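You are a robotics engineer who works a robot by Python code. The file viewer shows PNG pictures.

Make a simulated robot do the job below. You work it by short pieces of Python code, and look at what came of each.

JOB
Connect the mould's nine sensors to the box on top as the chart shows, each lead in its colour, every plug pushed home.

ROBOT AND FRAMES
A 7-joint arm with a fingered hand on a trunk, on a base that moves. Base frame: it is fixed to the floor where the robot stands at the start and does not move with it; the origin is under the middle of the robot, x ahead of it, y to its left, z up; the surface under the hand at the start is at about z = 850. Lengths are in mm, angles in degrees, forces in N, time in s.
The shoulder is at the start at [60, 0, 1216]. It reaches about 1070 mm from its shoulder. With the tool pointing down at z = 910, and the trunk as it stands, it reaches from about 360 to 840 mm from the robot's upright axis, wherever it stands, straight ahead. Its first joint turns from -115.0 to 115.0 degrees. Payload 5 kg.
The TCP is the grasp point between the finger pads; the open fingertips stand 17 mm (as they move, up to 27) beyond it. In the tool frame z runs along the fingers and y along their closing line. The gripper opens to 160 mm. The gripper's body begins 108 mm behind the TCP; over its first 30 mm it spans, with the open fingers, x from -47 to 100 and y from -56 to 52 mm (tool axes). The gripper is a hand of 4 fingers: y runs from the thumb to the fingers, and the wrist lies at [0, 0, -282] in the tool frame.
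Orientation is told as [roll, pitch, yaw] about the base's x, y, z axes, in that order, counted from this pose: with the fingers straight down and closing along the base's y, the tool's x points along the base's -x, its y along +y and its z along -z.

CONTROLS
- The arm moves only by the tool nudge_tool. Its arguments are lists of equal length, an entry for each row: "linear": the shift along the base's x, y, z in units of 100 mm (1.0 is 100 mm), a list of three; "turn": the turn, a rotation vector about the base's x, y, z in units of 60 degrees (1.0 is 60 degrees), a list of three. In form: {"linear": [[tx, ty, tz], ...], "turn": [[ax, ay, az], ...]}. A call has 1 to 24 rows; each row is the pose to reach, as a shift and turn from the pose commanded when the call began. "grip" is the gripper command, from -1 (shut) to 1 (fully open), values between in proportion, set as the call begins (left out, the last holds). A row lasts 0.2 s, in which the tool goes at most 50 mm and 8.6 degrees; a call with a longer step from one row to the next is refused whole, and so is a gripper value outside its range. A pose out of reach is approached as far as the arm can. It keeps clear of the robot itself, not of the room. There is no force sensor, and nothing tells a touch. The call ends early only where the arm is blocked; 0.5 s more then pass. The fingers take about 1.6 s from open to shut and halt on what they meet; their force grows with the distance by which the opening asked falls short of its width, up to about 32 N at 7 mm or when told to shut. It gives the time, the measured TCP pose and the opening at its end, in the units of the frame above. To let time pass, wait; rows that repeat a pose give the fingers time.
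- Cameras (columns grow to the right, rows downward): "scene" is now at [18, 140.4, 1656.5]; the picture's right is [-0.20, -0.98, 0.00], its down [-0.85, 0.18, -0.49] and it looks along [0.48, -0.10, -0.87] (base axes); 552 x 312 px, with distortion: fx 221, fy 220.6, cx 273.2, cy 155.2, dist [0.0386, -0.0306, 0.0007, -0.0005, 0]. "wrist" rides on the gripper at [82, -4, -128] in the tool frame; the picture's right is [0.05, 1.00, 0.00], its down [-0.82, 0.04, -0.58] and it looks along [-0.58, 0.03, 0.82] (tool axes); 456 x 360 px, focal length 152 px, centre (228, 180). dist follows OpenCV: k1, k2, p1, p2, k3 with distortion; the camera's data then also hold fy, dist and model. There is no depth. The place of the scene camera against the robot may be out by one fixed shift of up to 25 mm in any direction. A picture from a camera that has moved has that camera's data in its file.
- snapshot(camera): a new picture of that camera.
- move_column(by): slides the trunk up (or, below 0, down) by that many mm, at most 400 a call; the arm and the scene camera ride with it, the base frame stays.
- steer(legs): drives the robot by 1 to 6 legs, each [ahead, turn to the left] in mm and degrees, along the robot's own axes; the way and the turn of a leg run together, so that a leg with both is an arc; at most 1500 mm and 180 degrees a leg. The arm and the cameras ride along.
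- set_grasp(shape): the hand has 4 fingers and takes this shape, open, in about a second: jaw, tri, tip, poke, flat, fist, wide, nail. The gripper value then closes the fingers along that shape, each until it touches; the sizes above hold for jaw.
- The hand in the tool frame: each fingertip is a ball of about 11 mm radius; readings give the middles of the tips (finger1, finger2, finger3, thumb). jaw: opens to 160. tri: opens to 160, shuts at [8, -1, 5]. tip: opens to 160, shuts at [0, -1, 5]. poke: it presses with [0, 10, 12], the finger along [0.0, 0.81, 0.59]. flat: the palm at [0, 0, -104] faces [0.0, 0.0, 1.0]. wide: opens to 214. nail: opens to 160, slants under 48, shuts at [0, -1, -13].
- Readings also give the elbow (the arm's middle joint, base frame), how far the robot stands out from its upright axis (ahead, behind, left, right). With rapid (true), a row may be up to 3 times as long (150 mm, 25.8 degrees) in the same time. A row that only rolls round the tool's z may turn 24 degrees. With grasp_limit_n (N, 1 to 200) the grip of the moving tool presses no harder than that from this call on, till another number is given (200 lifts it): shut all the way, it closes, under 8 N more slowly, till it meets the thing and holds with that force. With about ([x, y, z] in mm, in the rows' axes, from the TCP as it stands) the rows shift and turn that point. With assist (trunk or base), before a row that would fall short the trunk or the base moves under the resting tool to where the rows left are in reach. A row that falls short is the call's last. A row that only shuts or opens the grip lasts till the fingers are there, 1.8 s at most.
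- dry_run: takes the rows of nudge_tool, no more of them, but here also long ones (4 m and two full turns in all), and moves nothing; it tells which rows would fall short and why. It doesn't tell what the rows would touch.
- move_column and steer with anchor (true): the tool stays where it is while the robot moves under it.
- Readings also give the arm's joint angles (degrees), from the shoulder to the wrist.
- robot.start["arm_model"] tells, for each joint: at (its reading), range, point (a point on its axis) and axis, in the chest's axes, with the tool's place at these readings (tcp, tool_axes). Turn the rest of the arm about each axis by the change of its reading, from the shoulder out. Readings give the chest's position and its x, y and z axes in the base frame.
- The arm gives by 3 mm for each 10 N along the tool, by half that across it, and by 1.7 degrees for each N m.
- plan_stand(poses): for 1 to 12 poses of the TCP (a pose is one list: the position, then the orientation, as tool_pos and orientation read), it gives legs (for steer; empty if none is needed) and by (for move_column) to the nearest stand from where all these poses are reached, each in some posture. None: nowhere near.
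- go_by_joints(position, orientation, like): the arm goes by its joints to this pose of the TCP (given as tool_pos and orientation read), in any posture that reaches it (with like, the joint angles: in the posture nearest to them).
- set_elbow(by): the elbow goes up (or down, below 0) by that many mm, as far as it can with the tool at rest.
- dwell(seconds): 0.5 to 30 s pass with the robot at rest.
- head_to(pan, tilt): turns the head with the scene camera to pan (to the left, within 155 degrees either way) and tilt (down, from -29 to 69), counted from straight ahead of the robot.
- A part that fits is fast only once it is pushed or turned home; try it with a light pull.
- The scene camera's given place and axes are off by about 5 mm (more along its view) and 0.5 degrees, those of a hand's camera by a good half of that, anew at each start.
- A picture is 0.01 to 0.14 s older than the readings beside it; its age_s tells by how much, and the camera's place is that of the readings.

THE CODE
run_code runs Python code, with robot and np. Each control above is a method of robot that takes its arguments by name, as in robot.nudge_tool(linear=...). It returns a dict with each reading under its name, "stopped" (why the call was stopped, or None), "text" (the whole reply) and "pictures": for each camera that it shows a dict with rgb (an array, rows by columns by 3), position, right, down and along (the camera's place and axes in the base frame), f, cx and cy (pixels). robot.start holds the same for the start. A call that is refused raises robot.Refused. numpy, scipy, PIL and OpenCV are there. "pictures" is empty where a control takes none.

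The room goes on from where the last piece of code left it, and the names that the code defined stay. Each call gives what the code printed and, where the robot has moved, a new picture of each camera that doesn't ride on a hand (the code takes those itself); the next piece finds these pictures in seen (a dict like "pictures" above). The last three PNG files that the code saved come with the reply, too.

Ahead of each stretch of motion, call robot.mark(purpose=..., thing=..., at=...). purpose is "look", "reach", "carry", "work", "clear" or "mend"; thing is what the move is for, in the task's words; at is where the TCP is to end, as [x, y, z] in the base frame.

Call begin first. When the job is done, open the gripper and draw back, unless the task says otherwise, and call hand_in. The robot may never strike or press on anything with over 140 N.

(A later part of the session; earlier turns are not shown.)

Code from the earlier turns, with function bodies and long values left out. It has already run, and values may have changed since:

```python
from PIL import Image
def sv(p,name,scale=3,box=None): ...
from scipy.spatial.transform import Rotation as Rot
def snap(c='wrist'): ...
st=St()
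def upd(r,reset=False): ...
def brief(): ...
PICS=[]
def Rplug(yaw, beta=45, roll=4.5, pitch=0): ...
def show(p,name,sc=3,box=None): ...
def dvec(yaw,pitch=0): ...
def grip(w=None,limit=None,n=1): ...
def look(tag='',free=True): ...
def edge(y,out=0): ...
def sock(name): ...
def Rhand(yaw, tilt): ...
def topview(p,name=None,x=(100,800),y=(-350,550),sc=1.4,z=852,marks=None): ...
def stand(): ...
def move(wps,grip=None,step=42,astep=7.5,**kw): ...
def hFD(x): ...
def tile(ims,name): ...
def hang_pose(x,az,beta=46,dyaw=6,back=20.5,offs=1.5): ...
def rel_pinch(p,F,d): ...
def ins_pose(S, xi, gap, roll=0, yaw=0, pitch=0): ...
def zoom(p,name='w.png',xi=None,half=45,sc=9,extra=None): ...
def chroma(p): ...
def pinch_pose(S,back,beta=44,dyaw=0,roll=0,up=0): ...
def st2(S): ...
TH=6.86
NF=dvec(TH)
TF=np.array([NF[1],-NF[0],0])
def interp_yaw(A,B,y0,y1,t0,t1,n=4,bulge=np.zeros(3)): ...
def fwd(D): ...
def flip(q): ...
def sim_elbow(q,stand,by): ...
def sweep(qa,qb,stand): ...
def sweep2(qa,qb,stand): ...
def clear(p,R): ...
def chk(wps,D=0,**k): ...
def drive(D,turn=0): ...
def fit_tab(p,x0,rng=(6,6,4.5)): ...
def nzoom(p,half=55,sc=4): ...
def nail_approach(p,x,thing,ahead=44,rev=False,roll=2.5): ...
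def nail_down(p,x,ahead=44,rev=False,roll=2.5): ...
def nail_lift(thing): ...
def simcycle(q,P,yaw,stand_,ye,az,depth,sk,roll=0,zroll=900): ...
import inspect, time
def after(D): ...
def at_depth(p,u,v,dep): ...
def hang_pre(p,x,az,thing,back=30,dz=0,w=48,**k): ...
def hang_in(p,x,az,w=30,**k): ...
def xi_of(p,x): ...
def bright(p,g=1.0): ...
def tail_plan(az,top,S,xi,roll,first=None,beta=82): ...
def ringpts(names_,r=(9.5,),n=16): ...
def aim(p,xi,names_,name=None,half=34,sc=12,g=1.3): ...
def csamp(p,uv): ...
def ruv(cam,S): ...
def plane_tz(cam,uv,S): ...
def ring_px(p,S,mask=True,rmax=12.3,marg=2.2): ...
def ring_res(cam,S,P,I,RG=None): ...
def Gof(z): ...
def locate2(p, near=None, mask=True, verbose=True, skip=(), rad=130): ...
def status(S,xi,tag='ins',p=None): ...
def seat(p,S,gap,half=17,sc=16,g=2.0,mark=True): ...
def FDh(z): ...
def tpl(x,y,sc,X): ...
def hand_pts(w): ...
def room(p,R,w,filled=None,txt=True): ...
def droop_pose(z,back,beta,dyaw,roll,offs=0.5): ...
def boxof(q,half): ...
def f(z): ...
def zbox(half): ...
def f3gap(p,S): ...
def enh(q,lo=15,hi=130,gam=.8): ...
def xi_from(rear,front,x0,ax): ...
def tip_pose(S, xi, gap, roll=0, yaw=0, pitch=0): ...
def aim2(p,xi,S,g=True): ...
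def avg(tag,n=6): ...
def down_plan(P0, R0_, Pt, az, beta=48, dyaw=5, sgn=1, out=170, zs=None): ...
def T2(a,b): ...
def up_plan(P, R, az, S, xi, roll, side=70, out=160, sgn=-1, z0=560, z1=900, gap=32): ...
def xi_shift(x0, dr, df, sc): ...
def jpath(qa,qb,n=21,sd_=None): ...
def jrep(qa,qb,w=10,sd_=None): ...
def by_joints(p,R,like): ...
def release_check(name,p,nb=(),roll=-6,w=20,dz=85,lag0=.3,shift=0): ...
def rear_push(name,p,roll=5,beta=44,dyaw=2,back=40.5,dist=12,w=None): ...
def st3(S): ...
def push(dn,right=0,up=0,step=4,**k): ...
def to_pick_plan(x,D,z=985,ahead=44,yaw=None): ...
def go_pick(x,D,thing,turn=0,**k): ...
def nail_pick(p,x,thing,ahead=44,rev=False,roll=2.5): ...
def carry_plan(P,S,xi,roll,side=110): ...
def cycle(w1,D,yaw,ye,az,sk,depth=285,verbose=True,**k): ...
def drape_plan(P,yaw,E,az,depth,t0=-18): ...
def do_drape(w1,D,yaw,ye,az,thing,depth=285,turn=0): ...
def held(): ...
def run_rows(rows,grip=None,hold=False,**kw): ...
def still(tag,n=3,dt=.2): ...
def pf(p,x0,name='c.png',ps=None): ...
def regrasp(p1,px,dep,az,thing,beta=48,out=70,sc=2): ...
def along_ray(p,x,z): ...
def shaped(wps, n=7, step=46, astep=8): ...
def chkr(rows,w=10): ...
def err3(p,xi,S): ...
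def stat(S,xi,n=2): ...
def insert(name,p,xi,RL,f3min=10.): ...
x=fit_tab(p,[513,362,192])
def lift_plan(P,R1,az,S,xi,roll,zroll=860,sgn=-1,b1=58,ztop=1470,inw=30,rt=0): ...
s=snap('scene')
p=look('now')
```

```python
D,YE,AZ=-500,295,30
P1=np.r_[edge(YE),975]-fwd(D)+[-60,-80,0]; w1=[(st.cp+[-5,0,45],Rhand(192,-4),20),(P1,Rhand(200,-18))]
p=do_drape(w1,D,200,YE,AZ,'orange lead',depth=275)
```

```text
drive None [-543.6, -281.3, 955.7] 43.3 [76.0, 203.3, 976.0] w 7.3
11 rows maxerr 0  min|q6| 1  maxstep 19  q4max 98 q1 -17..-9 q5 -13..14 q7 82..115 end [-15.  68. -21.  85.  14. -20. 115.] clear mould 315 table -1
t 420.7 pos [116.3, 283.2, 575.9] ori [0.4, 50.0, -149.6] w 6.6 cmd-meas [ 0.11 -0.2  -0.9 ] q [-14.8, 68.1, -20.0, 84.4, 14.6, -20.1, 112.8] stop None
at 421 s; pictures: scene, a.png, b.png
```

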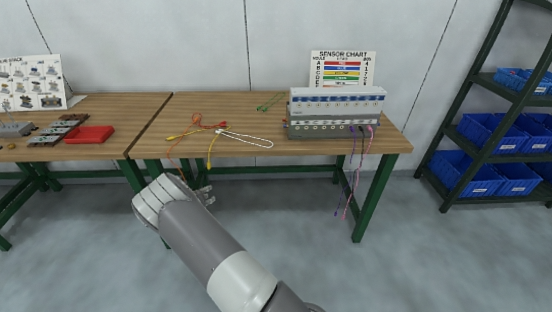

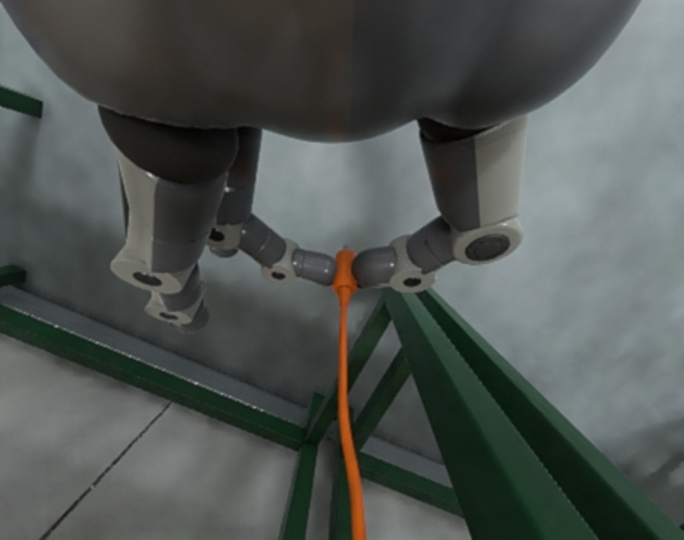

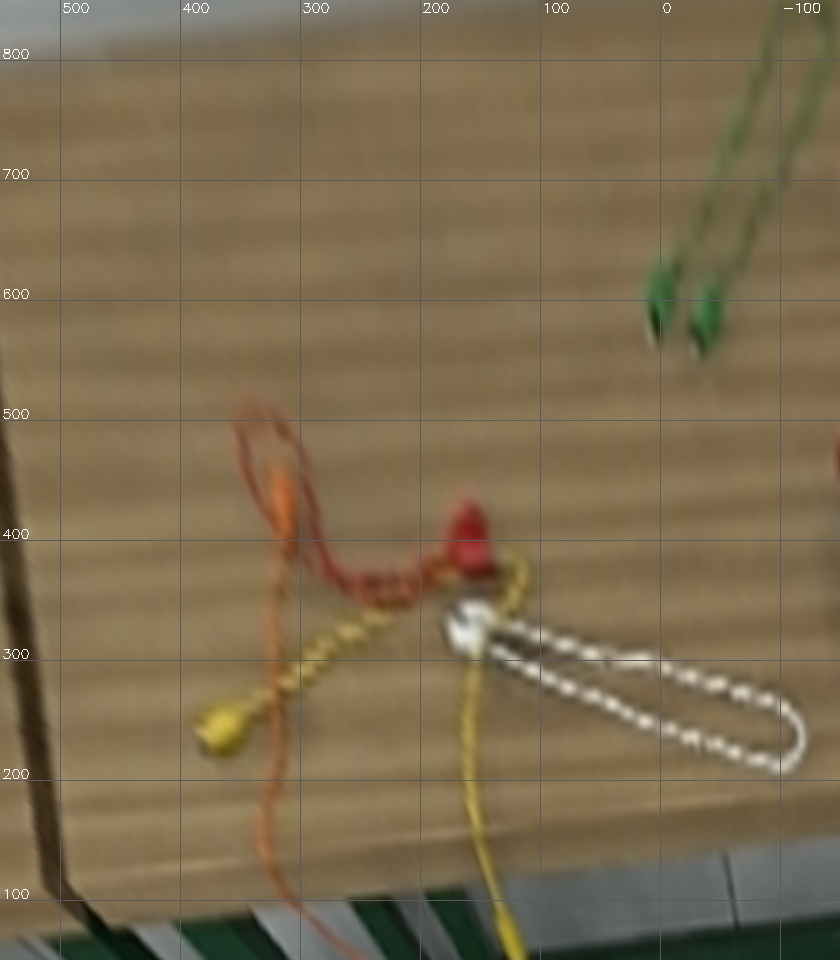

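```python
robot.mark(purpose='reach',thing='orange plug',at=list(np.r_[edge(YE),565]))
upd(robot.set_grasp(shape='tip')); brief()
time.sleep(1.5)
p1=still('hang'); show(p1,'a.png',2)
```

```text
t 421.9 pos [116.2, 283.1, 575.7] ori [0.4, 50.0, -149.6] w 158.8 cmd-meas [ 0.21 -0.1  -0.7 ] q [-14.8, 68.1, -20.0, 84.4, 14.6, -20.1, 112.8] stop None
motion 0.66
at 424 s; pictures: scene, a.png
```

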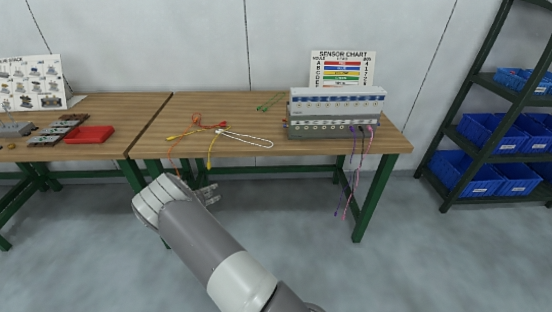

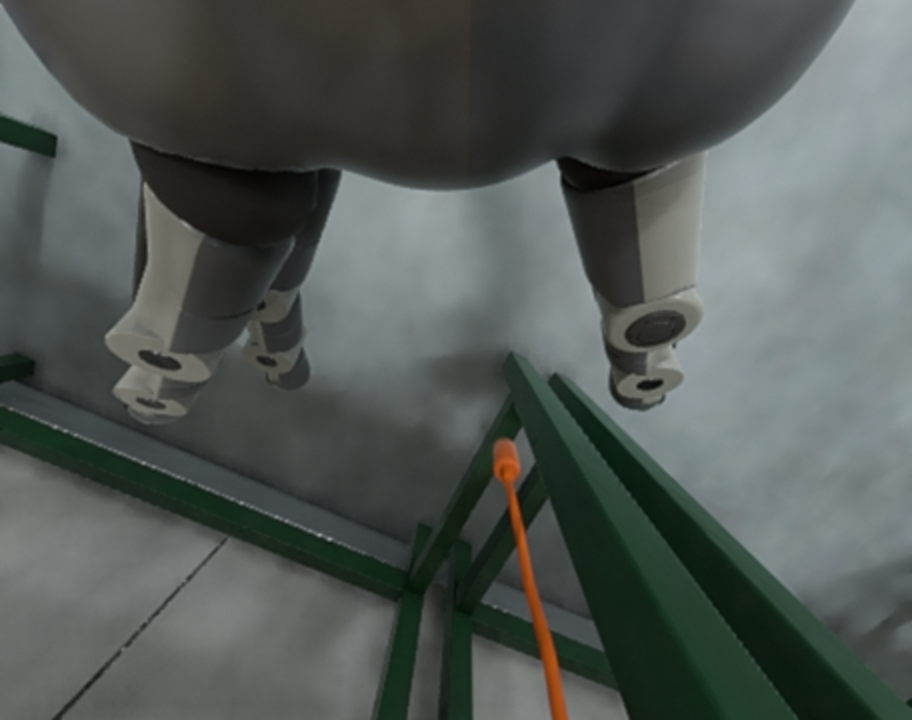

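```python
time.sleep(1.5)
p1=still('hang'); show(p1,'a.png',2)
```

```text
motion 0.02
at 425 s; pictures: a.png
```

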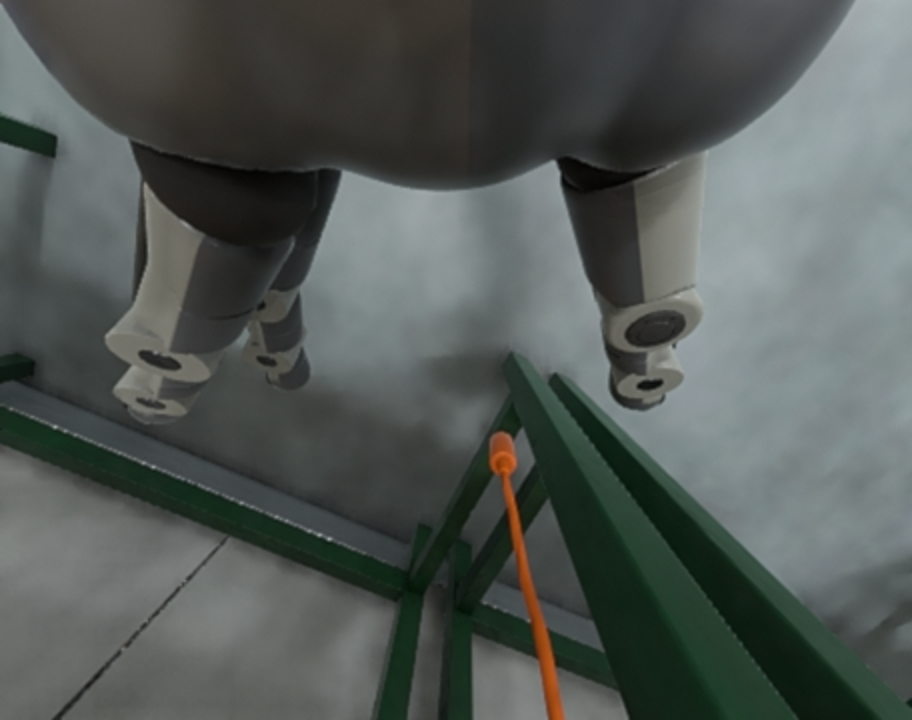

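```python
p2,x1,x2,x12=regrasp(p1,(502,452),170,AZ,'orange plug'); brief(); show(p2,'a.png',2)
```

```text
view1 [148.66 337.47 558.77   3.67   5.65] 6.2
view2 [148.96 337.22 555.22   2.12   4.86] 4.7
both  [148.25 337.11 558.31   5.56   6.68] 6.0
t 426.6 pos [84.2, 298.7, 563.6] ori [5.6, 44.9, -145.9] w 71.5 cmd-meas [ 0.05 -0.99 -0.38] q [-22.3, 69.5, -25.7, 82.9, 17.8, -9.9, 109.3] stop None
at 427 s; pictures: scene, c.png, a.png
```

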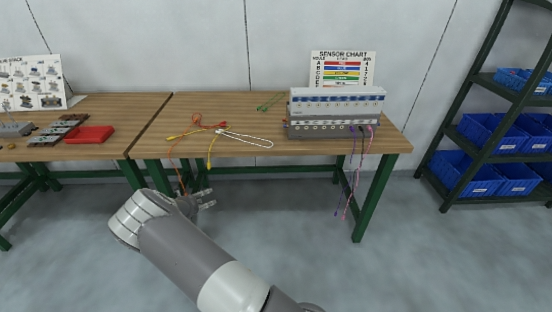

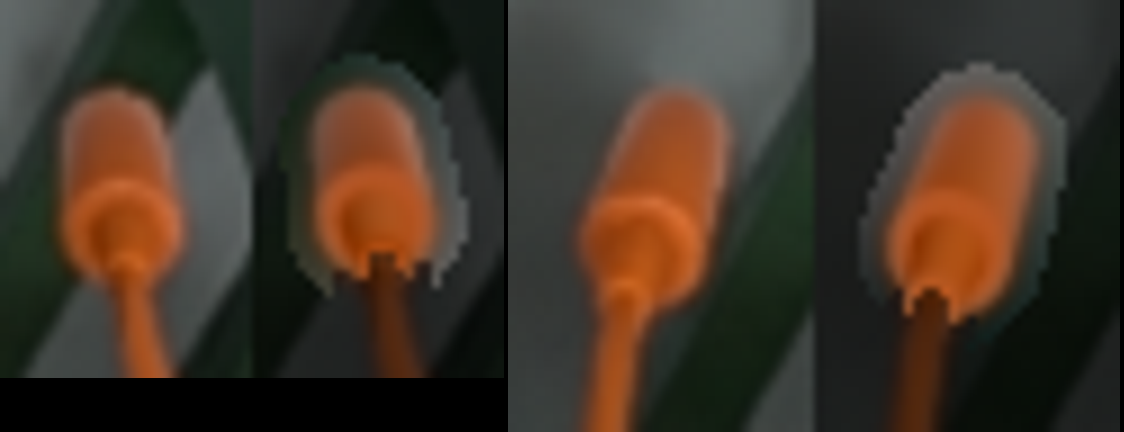

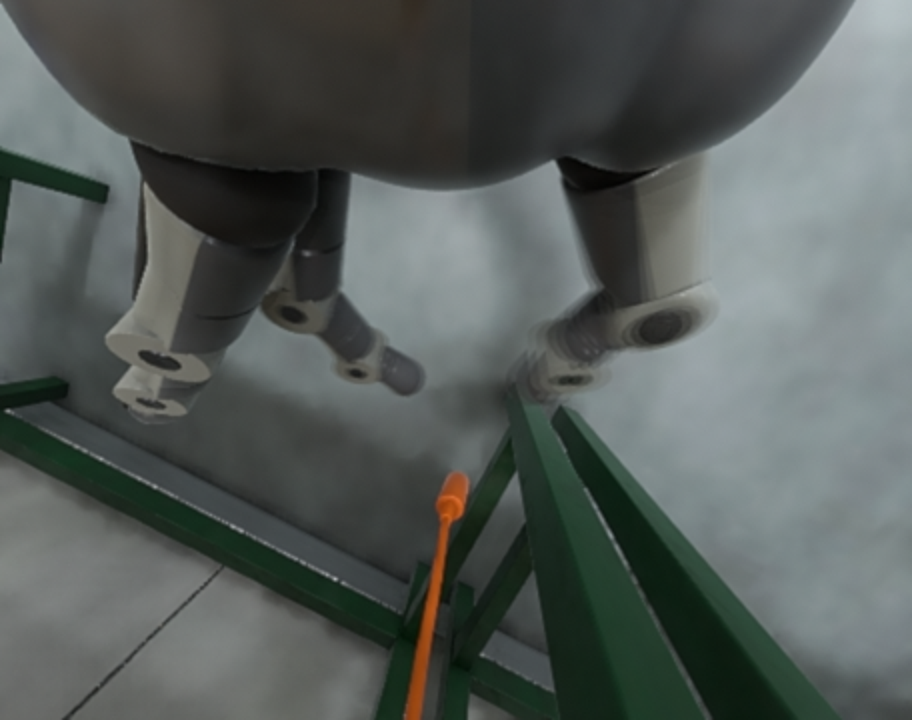

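```python
xg=along_ray(p2,x2,557.8); xg[3:]=[2.8,5.2]; print(xg)
gp,gR=hang_pose(xg,AZ,beta=48.5,dyaw=6,back=23,offs=.7); off=st.cp-p2['meas']; print(off)
robot.mark(purpose='reach',thing='orange plug',at=list(gp))
move([(gp+off-22*dvec(AZ)+[0,0,-1],gR,20),(gp+off,gR,9)]); brief()
p3=avg('pre2',3); x3,r=pf(p3,xg); print(x3,r)
print(rel_pinch(p3,*hFD(xg)),rel_pinch(p3,*hFD(x3))); zoom(p3,'a.png',half=40,sc=9)
```

```text
[147.36 336.55 557.8    2.8    5.2 ]
[-0.62 -0.82 -0.16]
t 429.1 pos [142.6, 331.0, 568.7] ori [4.6, 46.4, -146.9] w 28.5 cmd-meas [0.17 0.65 1.68] q [-17.5, 75.1, -25.9, 67.7, 16.5, -1.9, 106.2] stop None
[149.7  337.21 550.58   2.8    4.52] 4.898057365844361
{'back': np.float64(22.6), 'pinch_left': np.float64(1.0), 'pinch_up': np.float64(2.5), 'beta': np.float64(48.6), 'dyaw': np.float64(6.3)} {'back': np.float64(30.0), 'pinch_left': np.float64(0.2), 'pinch_up': np.float64(4.3), 'beta': np.float64(48.3), 'dyaw': np.float64(5.7)}
at 429 s; pictures: scene, c.png, a.png
```

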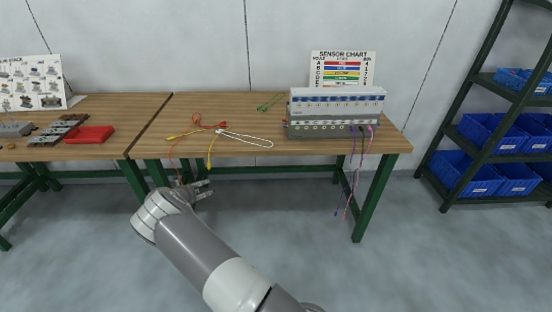

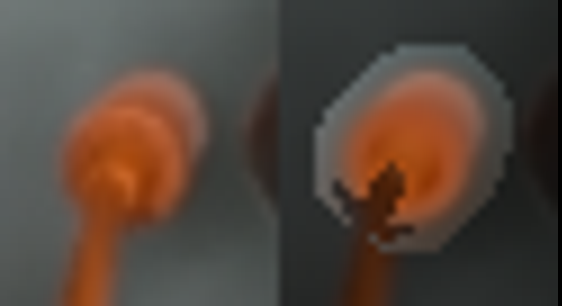

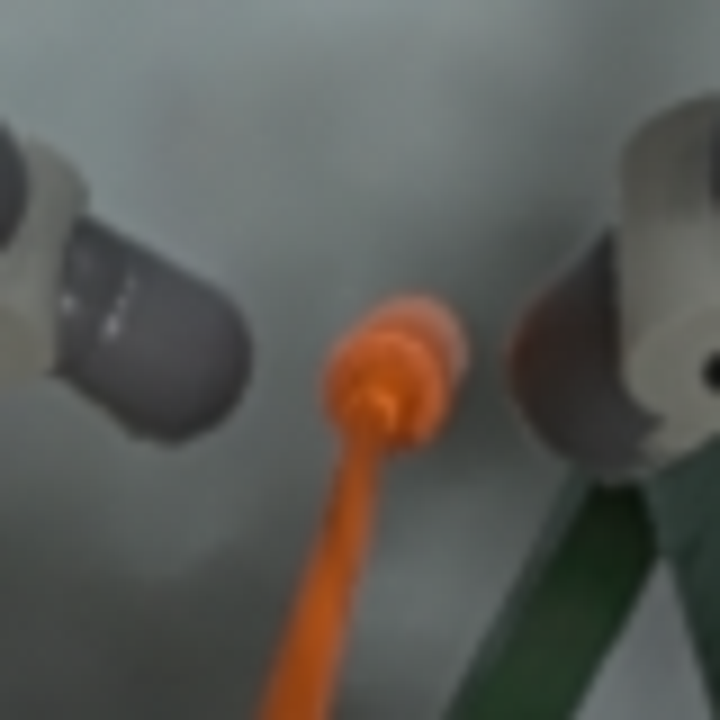

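```python
for ps,n in (([p2,p3],'a.png'),([p1,p3],'b.png'),([p1,p2,p3],'c.png')):
    x_,r=pf(p3,xg,name=n,ps=ps); print(x_,round(r,1),rel_pinch(p3,*hFD(x_)))
for q,x in ((p1,x1),(p2,x2),(p3,x3)): print(q['cam']['position'],[along_ray(q,x,z)[:2] for z in (552,555,558)])
```

```text
[147.88 336.77 557.14   3.41   5.02] 4.9 {'back': np.float64(23.4), 'pinch_left': np.float64(1.0), 'pinch_up': np.float64(2.9), 'beta': np.float64(49.0), 'dyaw': np.float64(5.8)}
[147.91 336.78 560.15   3.61   5.62] 6.2 {'back': np.float64(20.4), 'pinch_left': np.float64(1.1), 'pinch_up': np.float64(3.2), 'beta': np.float64(49.5), 'dyaw': np.float64(6.2)}
[148.06 336.95 558.43   5.29   6.09] 6.0 {'back': np.float64(22.2), 'pinch_left': np.float64(1.1), 'pinch_up': np.float64(3.0), 'beta': np.float64(51.2), 'dyaw': np.float64(5.8)}
[ 73.88 265.07 725.61] [array([151.69, 340.41]), array([150.35, 339.11]), array([149.  , 337.81])]
[ 49.15 295.48 716.76] [array([150.95, 338.05]), array([149.09, 337.28]), array([147.24, 336.5 ])]
[104.3  323.93 722.68] [array([149.32, 337.1 ]), array([148.53, 336.87]), array([147.74, 336.64])]
at 429 s; pictures: a.png, b.png, c.png
```

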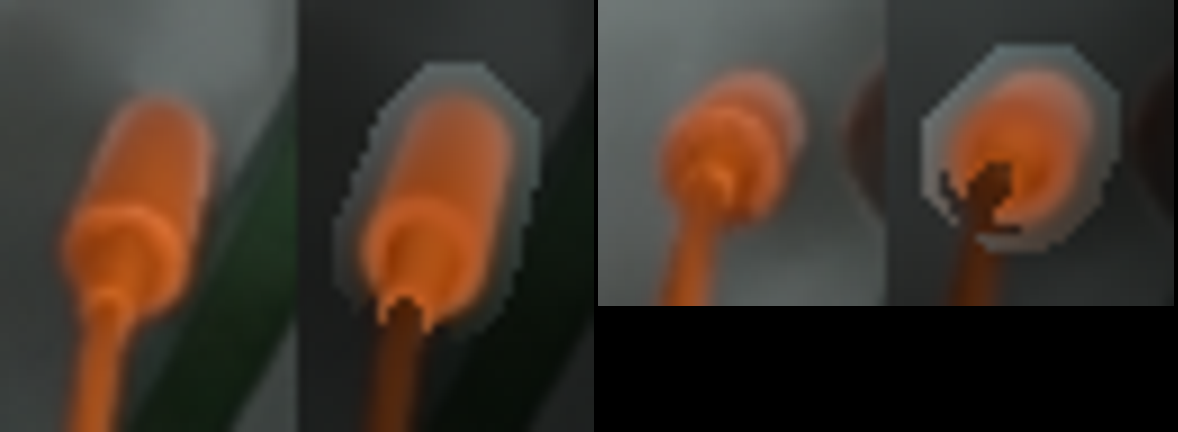

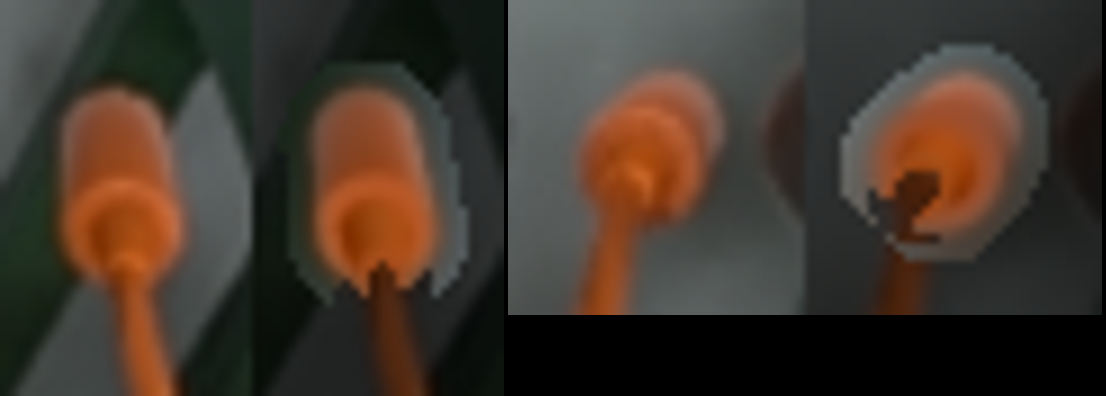

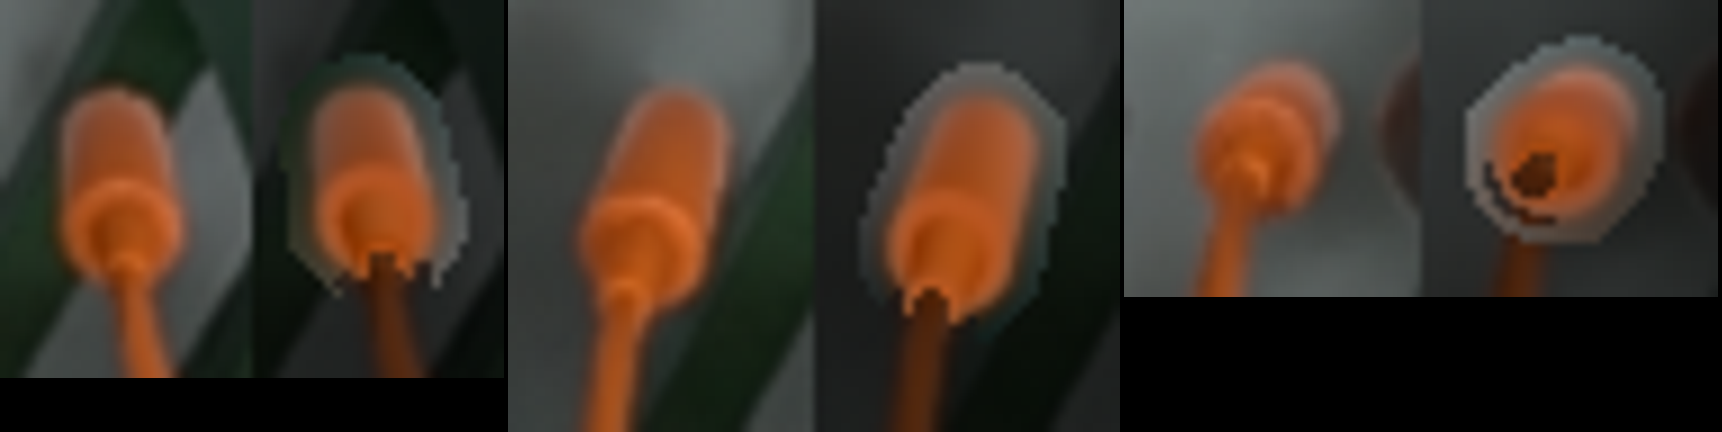

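```python
xg=np.array([147.9,336.8,557.0,3.0,4.9]); gp,gR=hang_pose(xg,AZ,beta=48.5,dyaw=6,back=22.8,offs=.7)
e=gp-p3['ep']; print(e)
move([(st.cp+e,st.cR)],step=3); p4=avg('pre3',2); x4=along_ray(p4,pf(p4,xg)[0],557.0); print(x4,rel_pinch(p4,*hFD(x4)))
rpn=rel_pinch(p4,*hFD(x4))
if abs(rpn['pinch_up']-.7)<1.1:
    grip(limit=200); brief(); p5=avg('held',3); print(st.r['fingertips'])
    xi=xi_of(p4,x4); print(xi)
    tile([zoom(p4,None,half=25,sc=12),zoom(p5,None,half=25,sc=12)],'a.png')
```

```text
[ 1.65  1.86 -0.41]
[148.67 337.68 557.     0.93   4.73] {'back': np.float64(22.2), 'pinch_left': np.float64(-0.3), 'pinch_up': np.float64(0.9), 'beta': np.float64(46.8), 'dyaw': np.float64(6.7)}
t 431.1 pos [144.7, 332.5, 569.3] ori [4.5, 46.4, -146.9] w 10.7 cmd-meas [-0.28  1.01  0.67] q [-17.5, 75.5, -26.1, 66.8, 16.5, -1.3, 106.1] stop None
[[29.9, 113.2, -6.3], [-0.5, 15.6, 6.6], [-30.6, 113.6, -6.2], [-0.2, -15.2, 2.6]]
[-0.81 -1.    7.74 46.75  6.75]
at 431 s; pictures: scene, c.png, a.png
```

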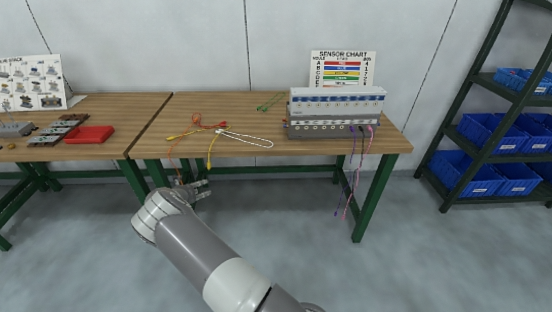

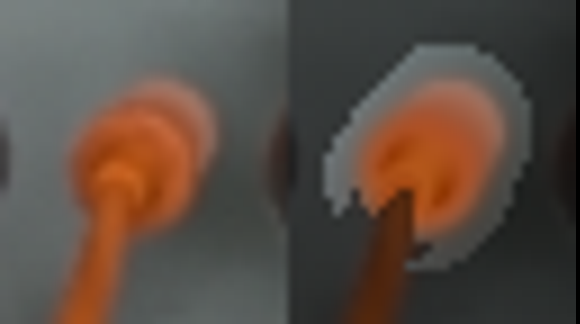

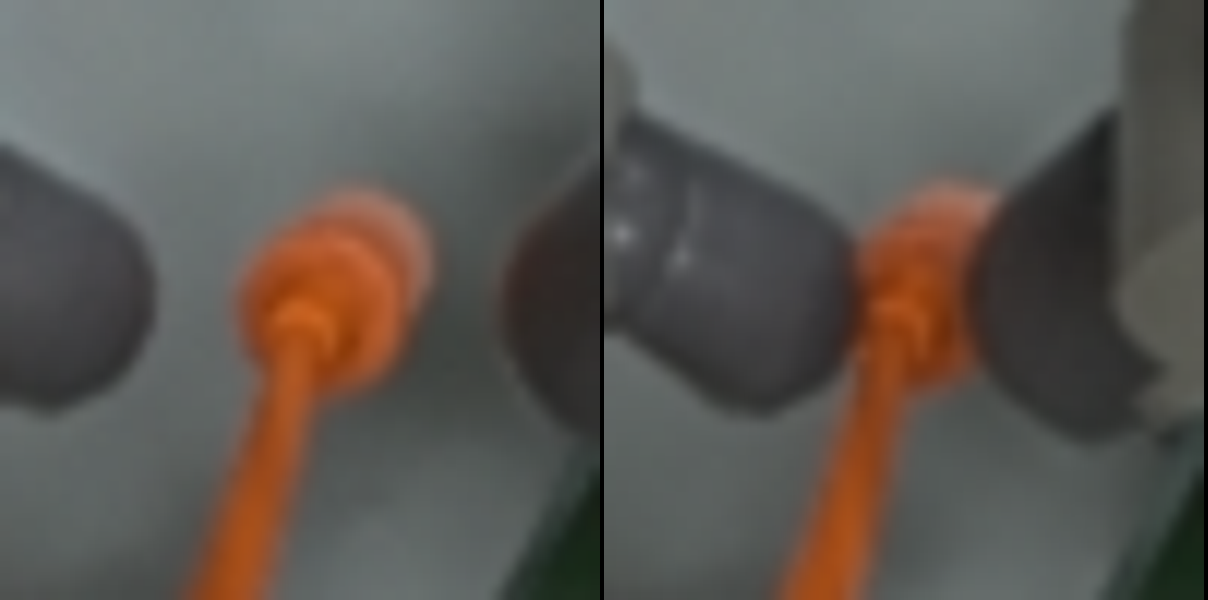

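```python
hs=[(i,q.get('tag'),q['tips'][1],q['tips'][3]) for i,q in enumerate(PICS) if q.get('tag') in('held','lift','top','inhand')]
for h in hs[-12:]: print(h)
print(PICS[-1].keys())
S=sock('F'); RL=-12
wl=lift_plan(st.cp,st.cR,AZ,S,xi,RL,rt=50); chk(wl[:5]); chk(wl)
for w in wl: print(w[0])
```

```text
(24, 'lift', [-0.4, 12.6, -12.0], [0.2, -19.8, -14.6])
(34, 'held', [0.6, 16.0, 5.1], [0.1, -16.1, 2.9])
(35, 'top', [0.6, 16.0, 5.1], [0.1, -16.1, 2.9])
(57, 'lift', [-0.1, 13.9, -12.3], [-0.4, -19.5, -14.2])
(62, 'held', [-0.8, 12.3, -11.8], [0.1, -18.9, -13.0])
(76, 'top', [0.0, 13.6, 6.2], [-0.2, -16.1, 3.4])
(107, 'held', [0.2, 15.4, 4.2], [-0.1, -16.7, 3.8])
(108, 'held', [0.2, 15.4, 4.2], [-0.1, -16.7, 3.8])
(127, 'lift', [-0.6, 13.5, -11.1], [-0.9, -18.5, -13.9])
(136, 'top', [0.0, 12.4, 6.9], [0.8, -18.7, 3.2])
(150, 'lift', [-0.3, 12.3, -11.7], [0.0, -20.0, -14.3])
(161, 'held', [-0.5, 15.6, 6.6], [-0.2, -15.2, 2.6])
dict_keys(['position', 'right', 'down', 'along', 'f', 'cx', 'cy', 'age_s', 'rgb', 'tp', 'tR', 'tag', 'tips', 'meas', 'cp', 'cR', 'ep', 'eR', 'cam'])
34 rows maxerr 0  min|q6| 0  maxstep 8  q4max 103 q1 -40..-8 q5 -38..16 q7 -66..106 end [ -8.  19.  -3.  74. -38.  39. -66.] clear mould 348 table 5
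45 rows maxerr 0  min|q6| 0  maxstep 13  q4max 103 q1 -40..-0 q5 -38..16 q7 -81..106 end [ -0.  37.   0.  21. -34.  42. -81.] clear mould 348 table 5
[105.45 311.01 659.97]
[ 24.39 271.01 860.  ]
[ 40.11 280.09 965.6 ]
[  55.83  289.16 1071.2 ]
[  72.02  298.51 1180.  ]
[ 164.6   298.87 1470.  ]
at 431 s; pictures: none, as the robot has not moved
```

```python
robot.mark(purpose='carry',thing='orange plug',at=list(ins_pose(S,xi,28,RL)[0]))
move(wl[:5],hold=True); brief()
p=avg('lift',2); s=snap('scene'); sv(s,'a.png',4,box=(100,20,420,240)); show(p,'b.png',2); zoom(enh(p,10,200),'c.png',xi,half=25,sc=12)
```

```text
t 439.5 pos [71.0, 300.2, 1177.6] ori [0.1, -57.6, 29.8] w 10.1 cmd-meas [ 1.02 -1.69  2.4 ] q [-5.8, 19.0, -0.2, 73.4, -39.1, 40.4, -65.8] stop None
at 440 s; pictures: scene, a.png, b.png, c.png
```

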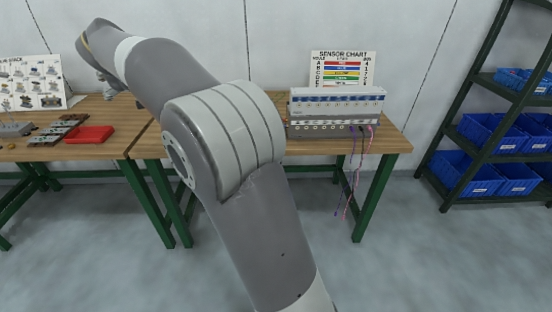

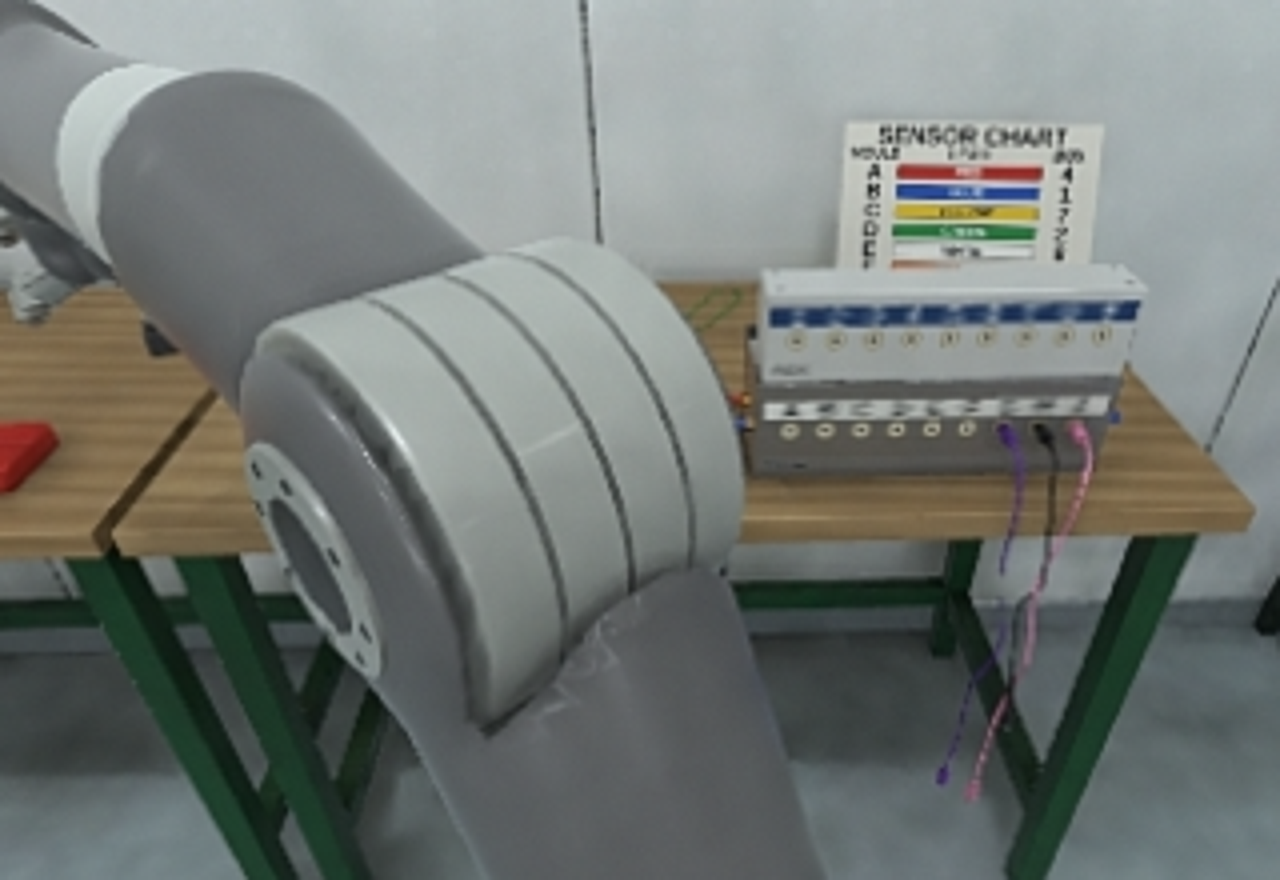

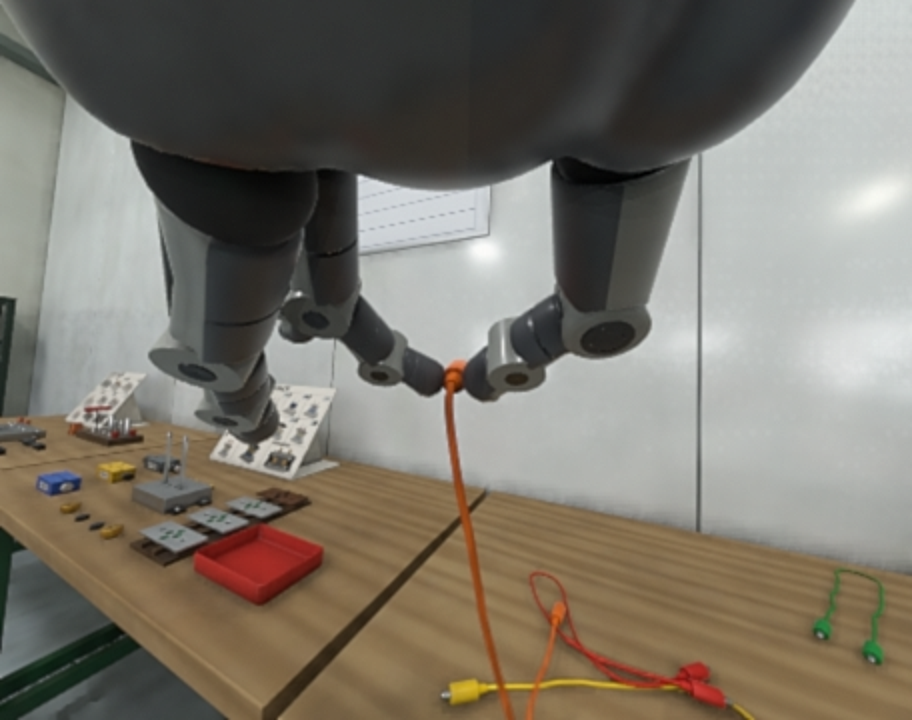

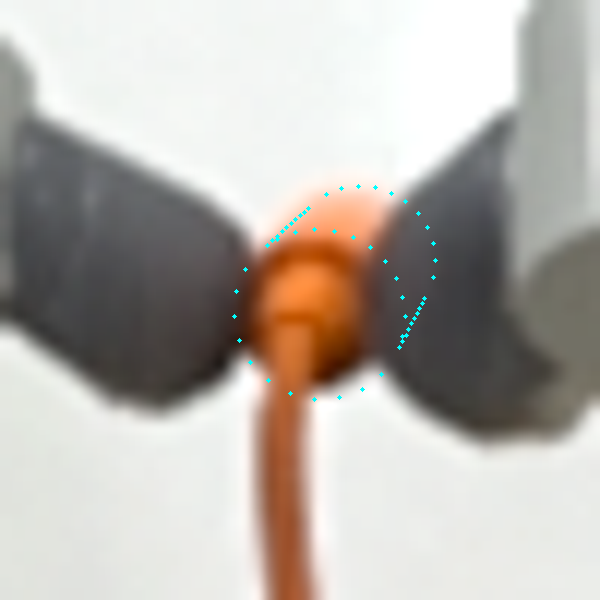

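```python
for top in ([200,250,1480],[215,215,1480],[190,270,1470],[230,200,1480]):
    w=[(np.array([top[0],top[1]+25,1330.]),Rplug(AZ,76,0),30),(np.array(top,float),Rplug(AZ-4,92,0),22)]
    o=chk(w); print(top,min(e[0][3] for e in o))
```

```text
14 rows maxerr 0  min|q6| 32  maxstep 6  q4max 71 q1 -4..6 q5 -38..-31 q7 -78..-67 end [  4.  35.  -1.  27. -36.  34. -74.] clear mould 439 table 338
[200, 250, 1480] 27.22183397853625
15 rows maxerr 0  min|q6| 29  maxstep 4  q4max 72 q1 -4..11 q5 -38..-27 q7 -82..-67 end [  8.  31.   1.  34. -31.  29. -76.] clear mould 414 table 335
[215, 215, 1480] 33.50971492784644
14 rows maxerr 0  min|q6| 32  maxstep 6  q4max 71 q1 -5..3 q5 -39..-34 q7 -76..-67 end [  1.  34.  -3.  30. -39.  32. -69.] clear mould 447 table 338
[190, 270, 1470] 29.767551576853812
15 rows maxerr 0  min|q6| 29  maxstep 5  q4max 72 q1 -4..14 q5 -38..-24 q7 -86..-67 end [ 11.  32.   3.  31. -28.  30. -80.] clear mould 396 table 335
[230, 200, 1480] 31.21560285522906
at 440 s; pictures: none, as the robot has not moved
```

```python
w=[(np.array([235,275,1330.]),Rplug(AZ,78,0),30),(np.array([220,225,1485.]),Rplug(AZ-4,92,0),20)]
o=chk(w); print(min(e[0][3] for e in o))
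if min(e[0][3] for e in o)>19:
    move(w,hold=True); brief()
    p=avg('top',3); s=snap('scene'); sv(s,'a.png',4,box=(100,20,420,240)); show(p,'b.png',2); zoom(enh(p,10,230),'c.png',xi,half=25,sc=12)
```

```text
17 rows maxerr 0  min|q6| 32  maxstep 7  q4max 71 q1 -4..8 q5 -38..-30 q7 -81..-67 end [  8.  37.   3.  23. -33.  35. -81.] clear mould 430 table 335
22.563325118958993
t 444.4 pos [221.7, 226.5, 1484.1] ori [-175.7, -88.4, -158.1] w 9.9 cmd-meas [-1.7 -1.5  0.9] q [8.0, 37.4, 3.3, 21.2, -32.3, 36.5, -82.0] stop None
at 445 s; pictures: scene, a.png, b.png, c.png
```

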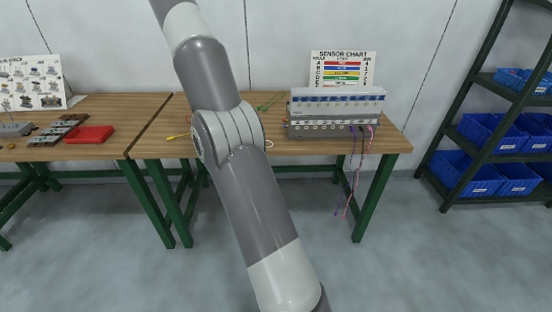

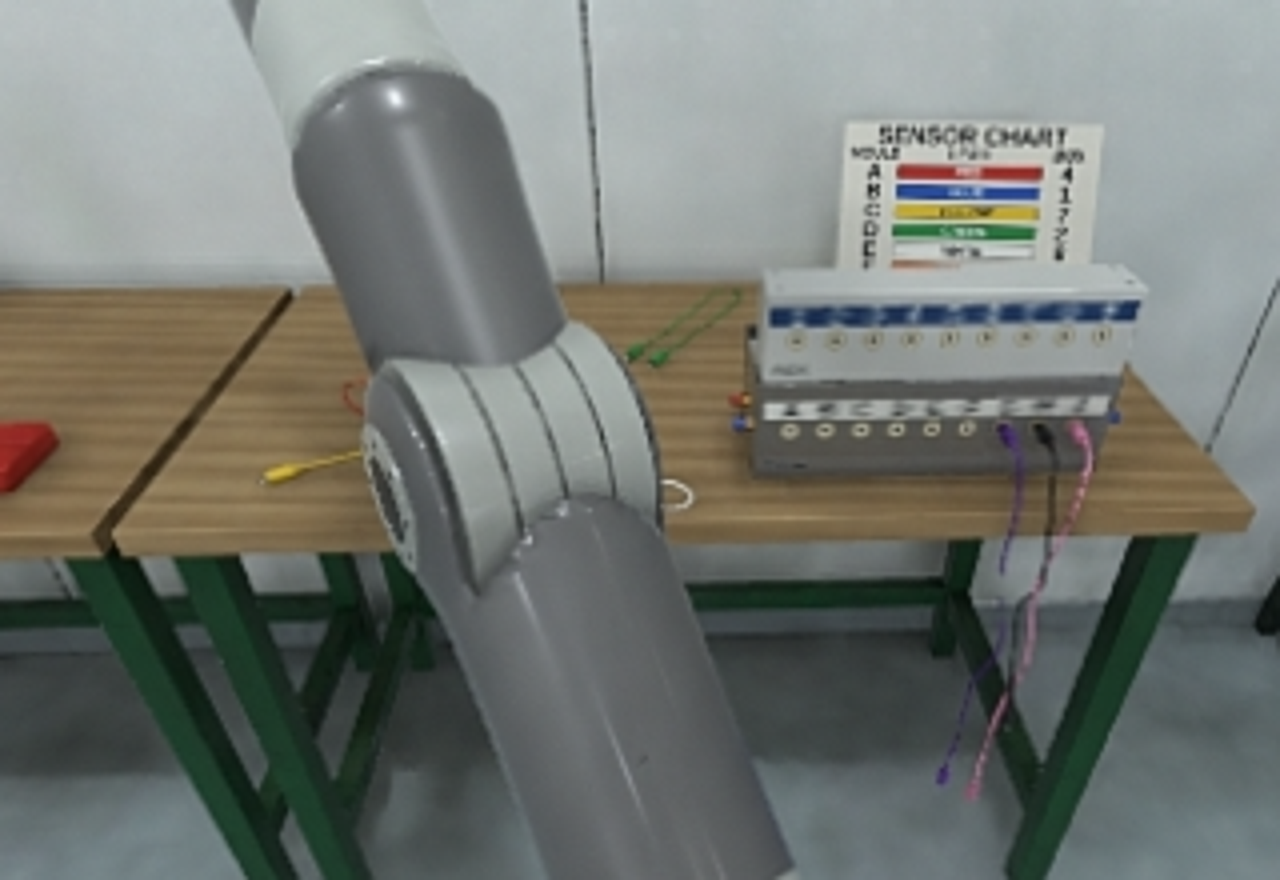

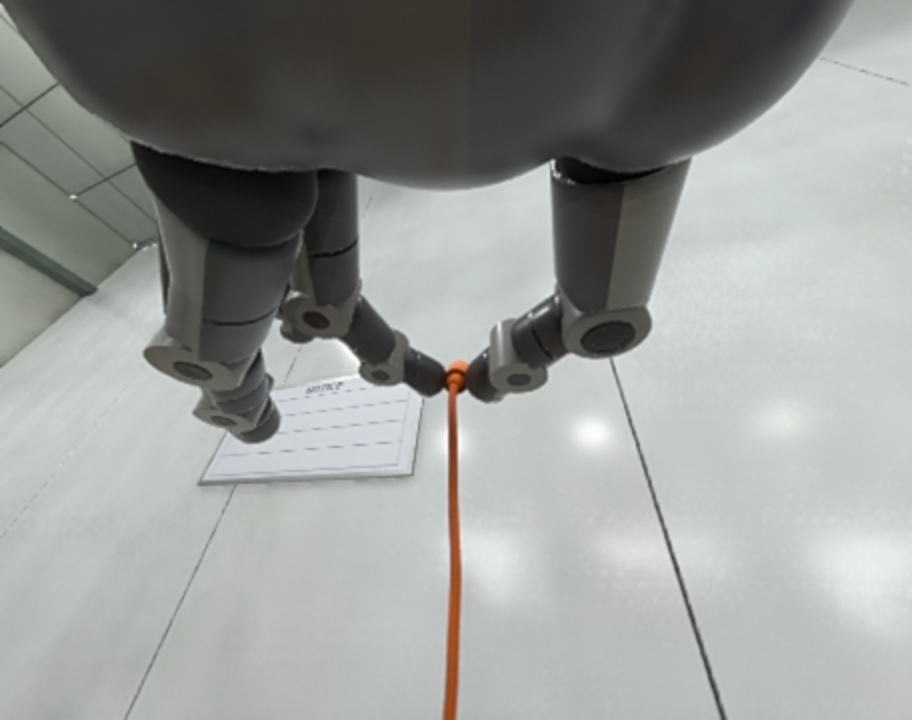

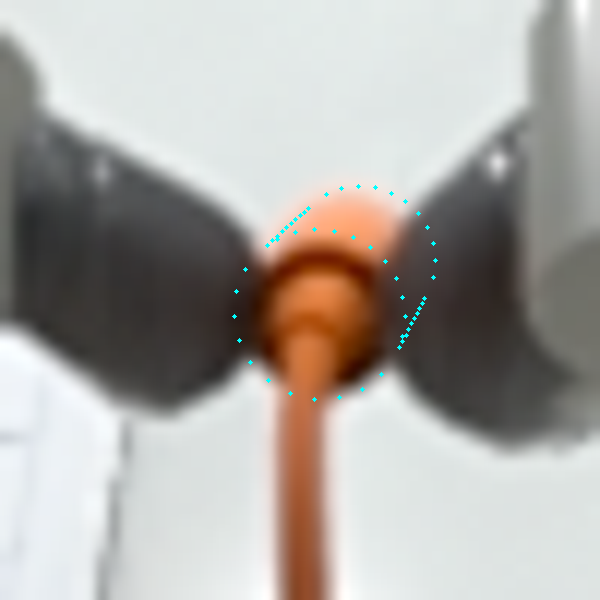

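```python
xi=xi_shift(xi,(0,3),(-7,2),12); print(xi)
Qa=S-140*NF-330*TF; Qa[2]=1478; Qb=S-145*NF-135*TF; Qb[2]=1380
rows=shaped([(Qa,Rplug(16,86,0)),(Qb,Rplug(10,76,0))]); ok=chkr(rows)
if ok and len(rows)<=24:
    run_rows(rows,hold=True); brief()
    p=avg('top',3); s=snap('scene'); sv(s,'a.png',4,box=(100,20,420,240)); zoom(enh(p,10,230),'c.png',xi,half=25,sc=12)
```

```text
[-0.64 -0.81  7.93 46.73  5.3 ]
19 rows maxerr 0  min|q6| 22  maxstep 9  q4max 84 q1 8..35 q5 -33..33 q7 -146..-74 end [  35.   -4.  -22.   84.   33.   39. -146.] {'face': (np.float64(307.4), 'f1'), 'table': (np.float64(494.0), 'f1'), 'plug': (np.float64(483.8), 'thumbK'), 'cord': (np.float64(485.9), 'thumbK')}
t 451.7 pos [145.3, -298.5, 1379.5] ori [0.1, -75.8, 9.7] w 10.0 cmd-meas [0.69 1.3  0.5 ] q [31.4, -4.7, -25.0, 84.3, 32.1, 38.8, -144.9] stop None
at 452 s; pictures: scene, a.png, c.png
```

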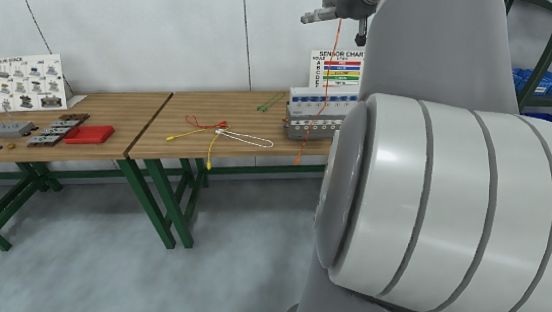

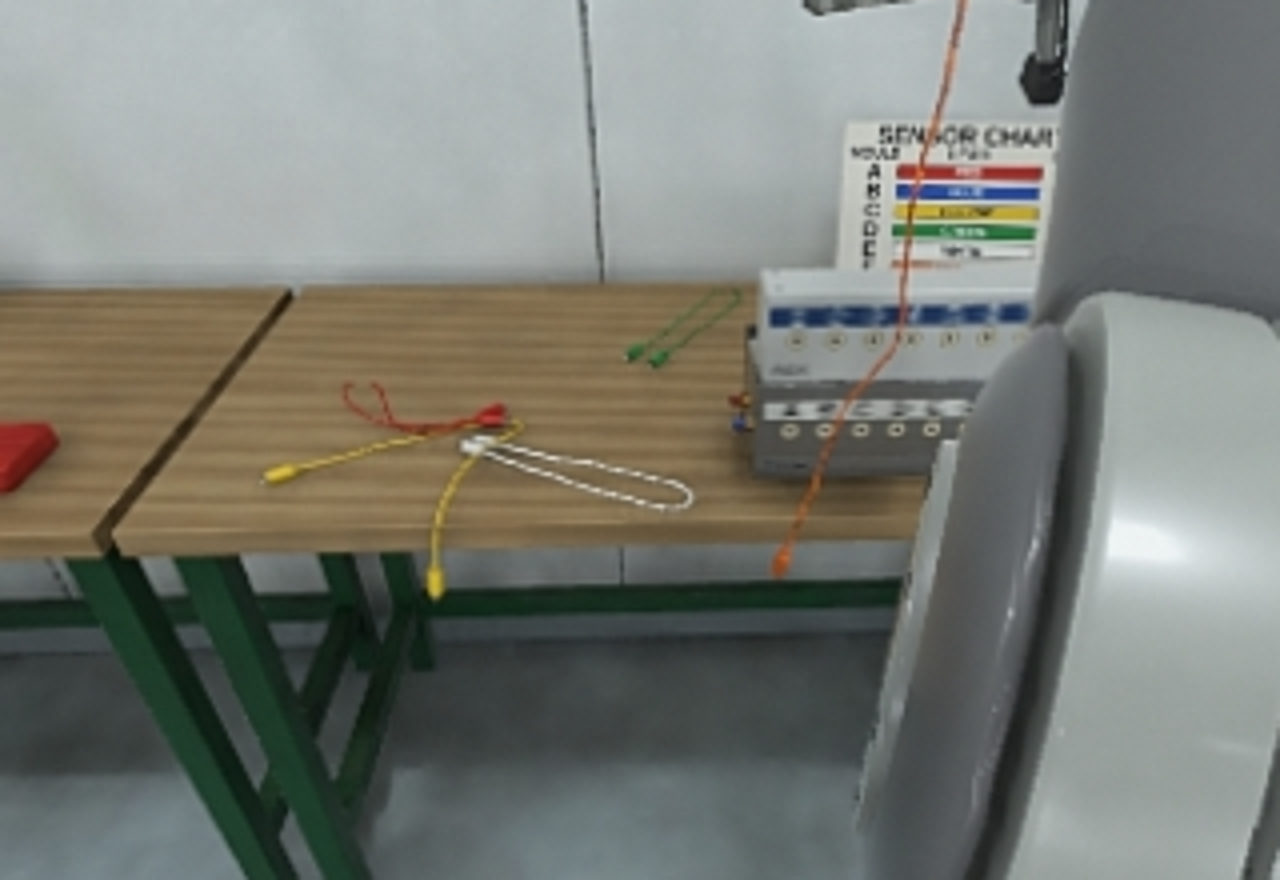

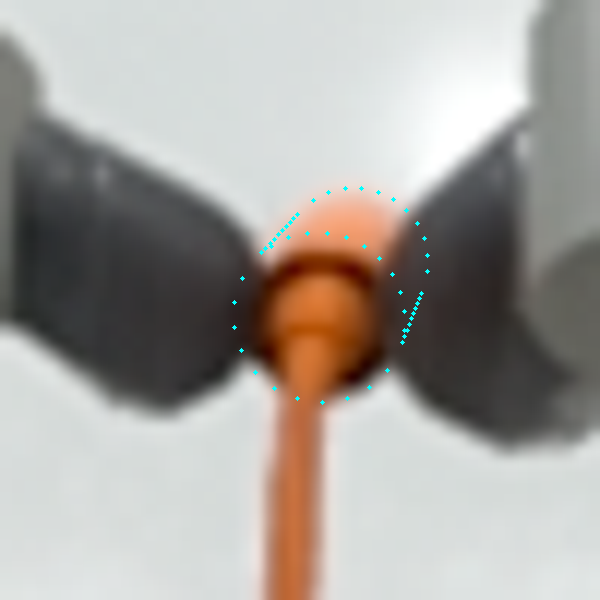

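```python
xi=xi_shift(xi,(0,6),(0,0),12); print(xi)
Q2=S-140*NF-90*TF; Q2[2]=1000; p28,R28=ins_pose(S,xi,28,RL)
rows=shaped([(Q2,Rplug(TH+3,54,RL*.6)),(p28-30*NF-14*TF+[0,0,12],R28,28),(p28,R28,16)]); ok=chkr(rows)
if ok and len(rows)<=24:
    run_rows(rows,hold=True); brief()
    p=status(S,xi,p=avg('ins',3)); Image.fromarray(aim2(p,xi,S)).save('a.png'); show(p,'b.png',2)
```

```text
[-0.37 -0.82  8.19 45.65  5.25]
23 rows maxerr 3  min|q6| 19  maxstep 35  q4max 110 q1 29..80 q5 33..54 q7 -172..-145 end [  57.   28.   -5.   91.   39.   25. -168.] {'face': (np.float64(29.7), 'f3'), 'table': (np.float64(15.8), 'f1'), 'plug': (np.float64(17.3), 'thumb'), 'cord': (np.float64(12.8), 'thumb')}
t 461.6 pos [250.8, -420.5, 918.0] ori [-16.5, -43.4, 23.8] w 9.8 cmd-meas [1.33 1.49 1.59] q [73.6, 29.1, 16.2, 91.6, 16.0, 20.3, -149.4] stop None
rings 5(0.2,-0.5|0.2) 6(-0.0,0.1|0.9) 9(-0.0,-0.0|1.0) corr [-0.1   0.06 -0.19] sd [0.44 0.3  0.24]
{'gap': 29.5, 'tip_right': 0.08, 'tip_up': -0.91, 'yaw': 0.1, 'pitch': 0.1} lag n,t,z [ 1.6 -0.2  1. ] w 9.8 [0.3, 15.1, 6.3] [-0.4, -16.3, 4.3] dR [ 0.   -0.11  0.12]
at 462 s; pictures: scene, a.png, b.png
```

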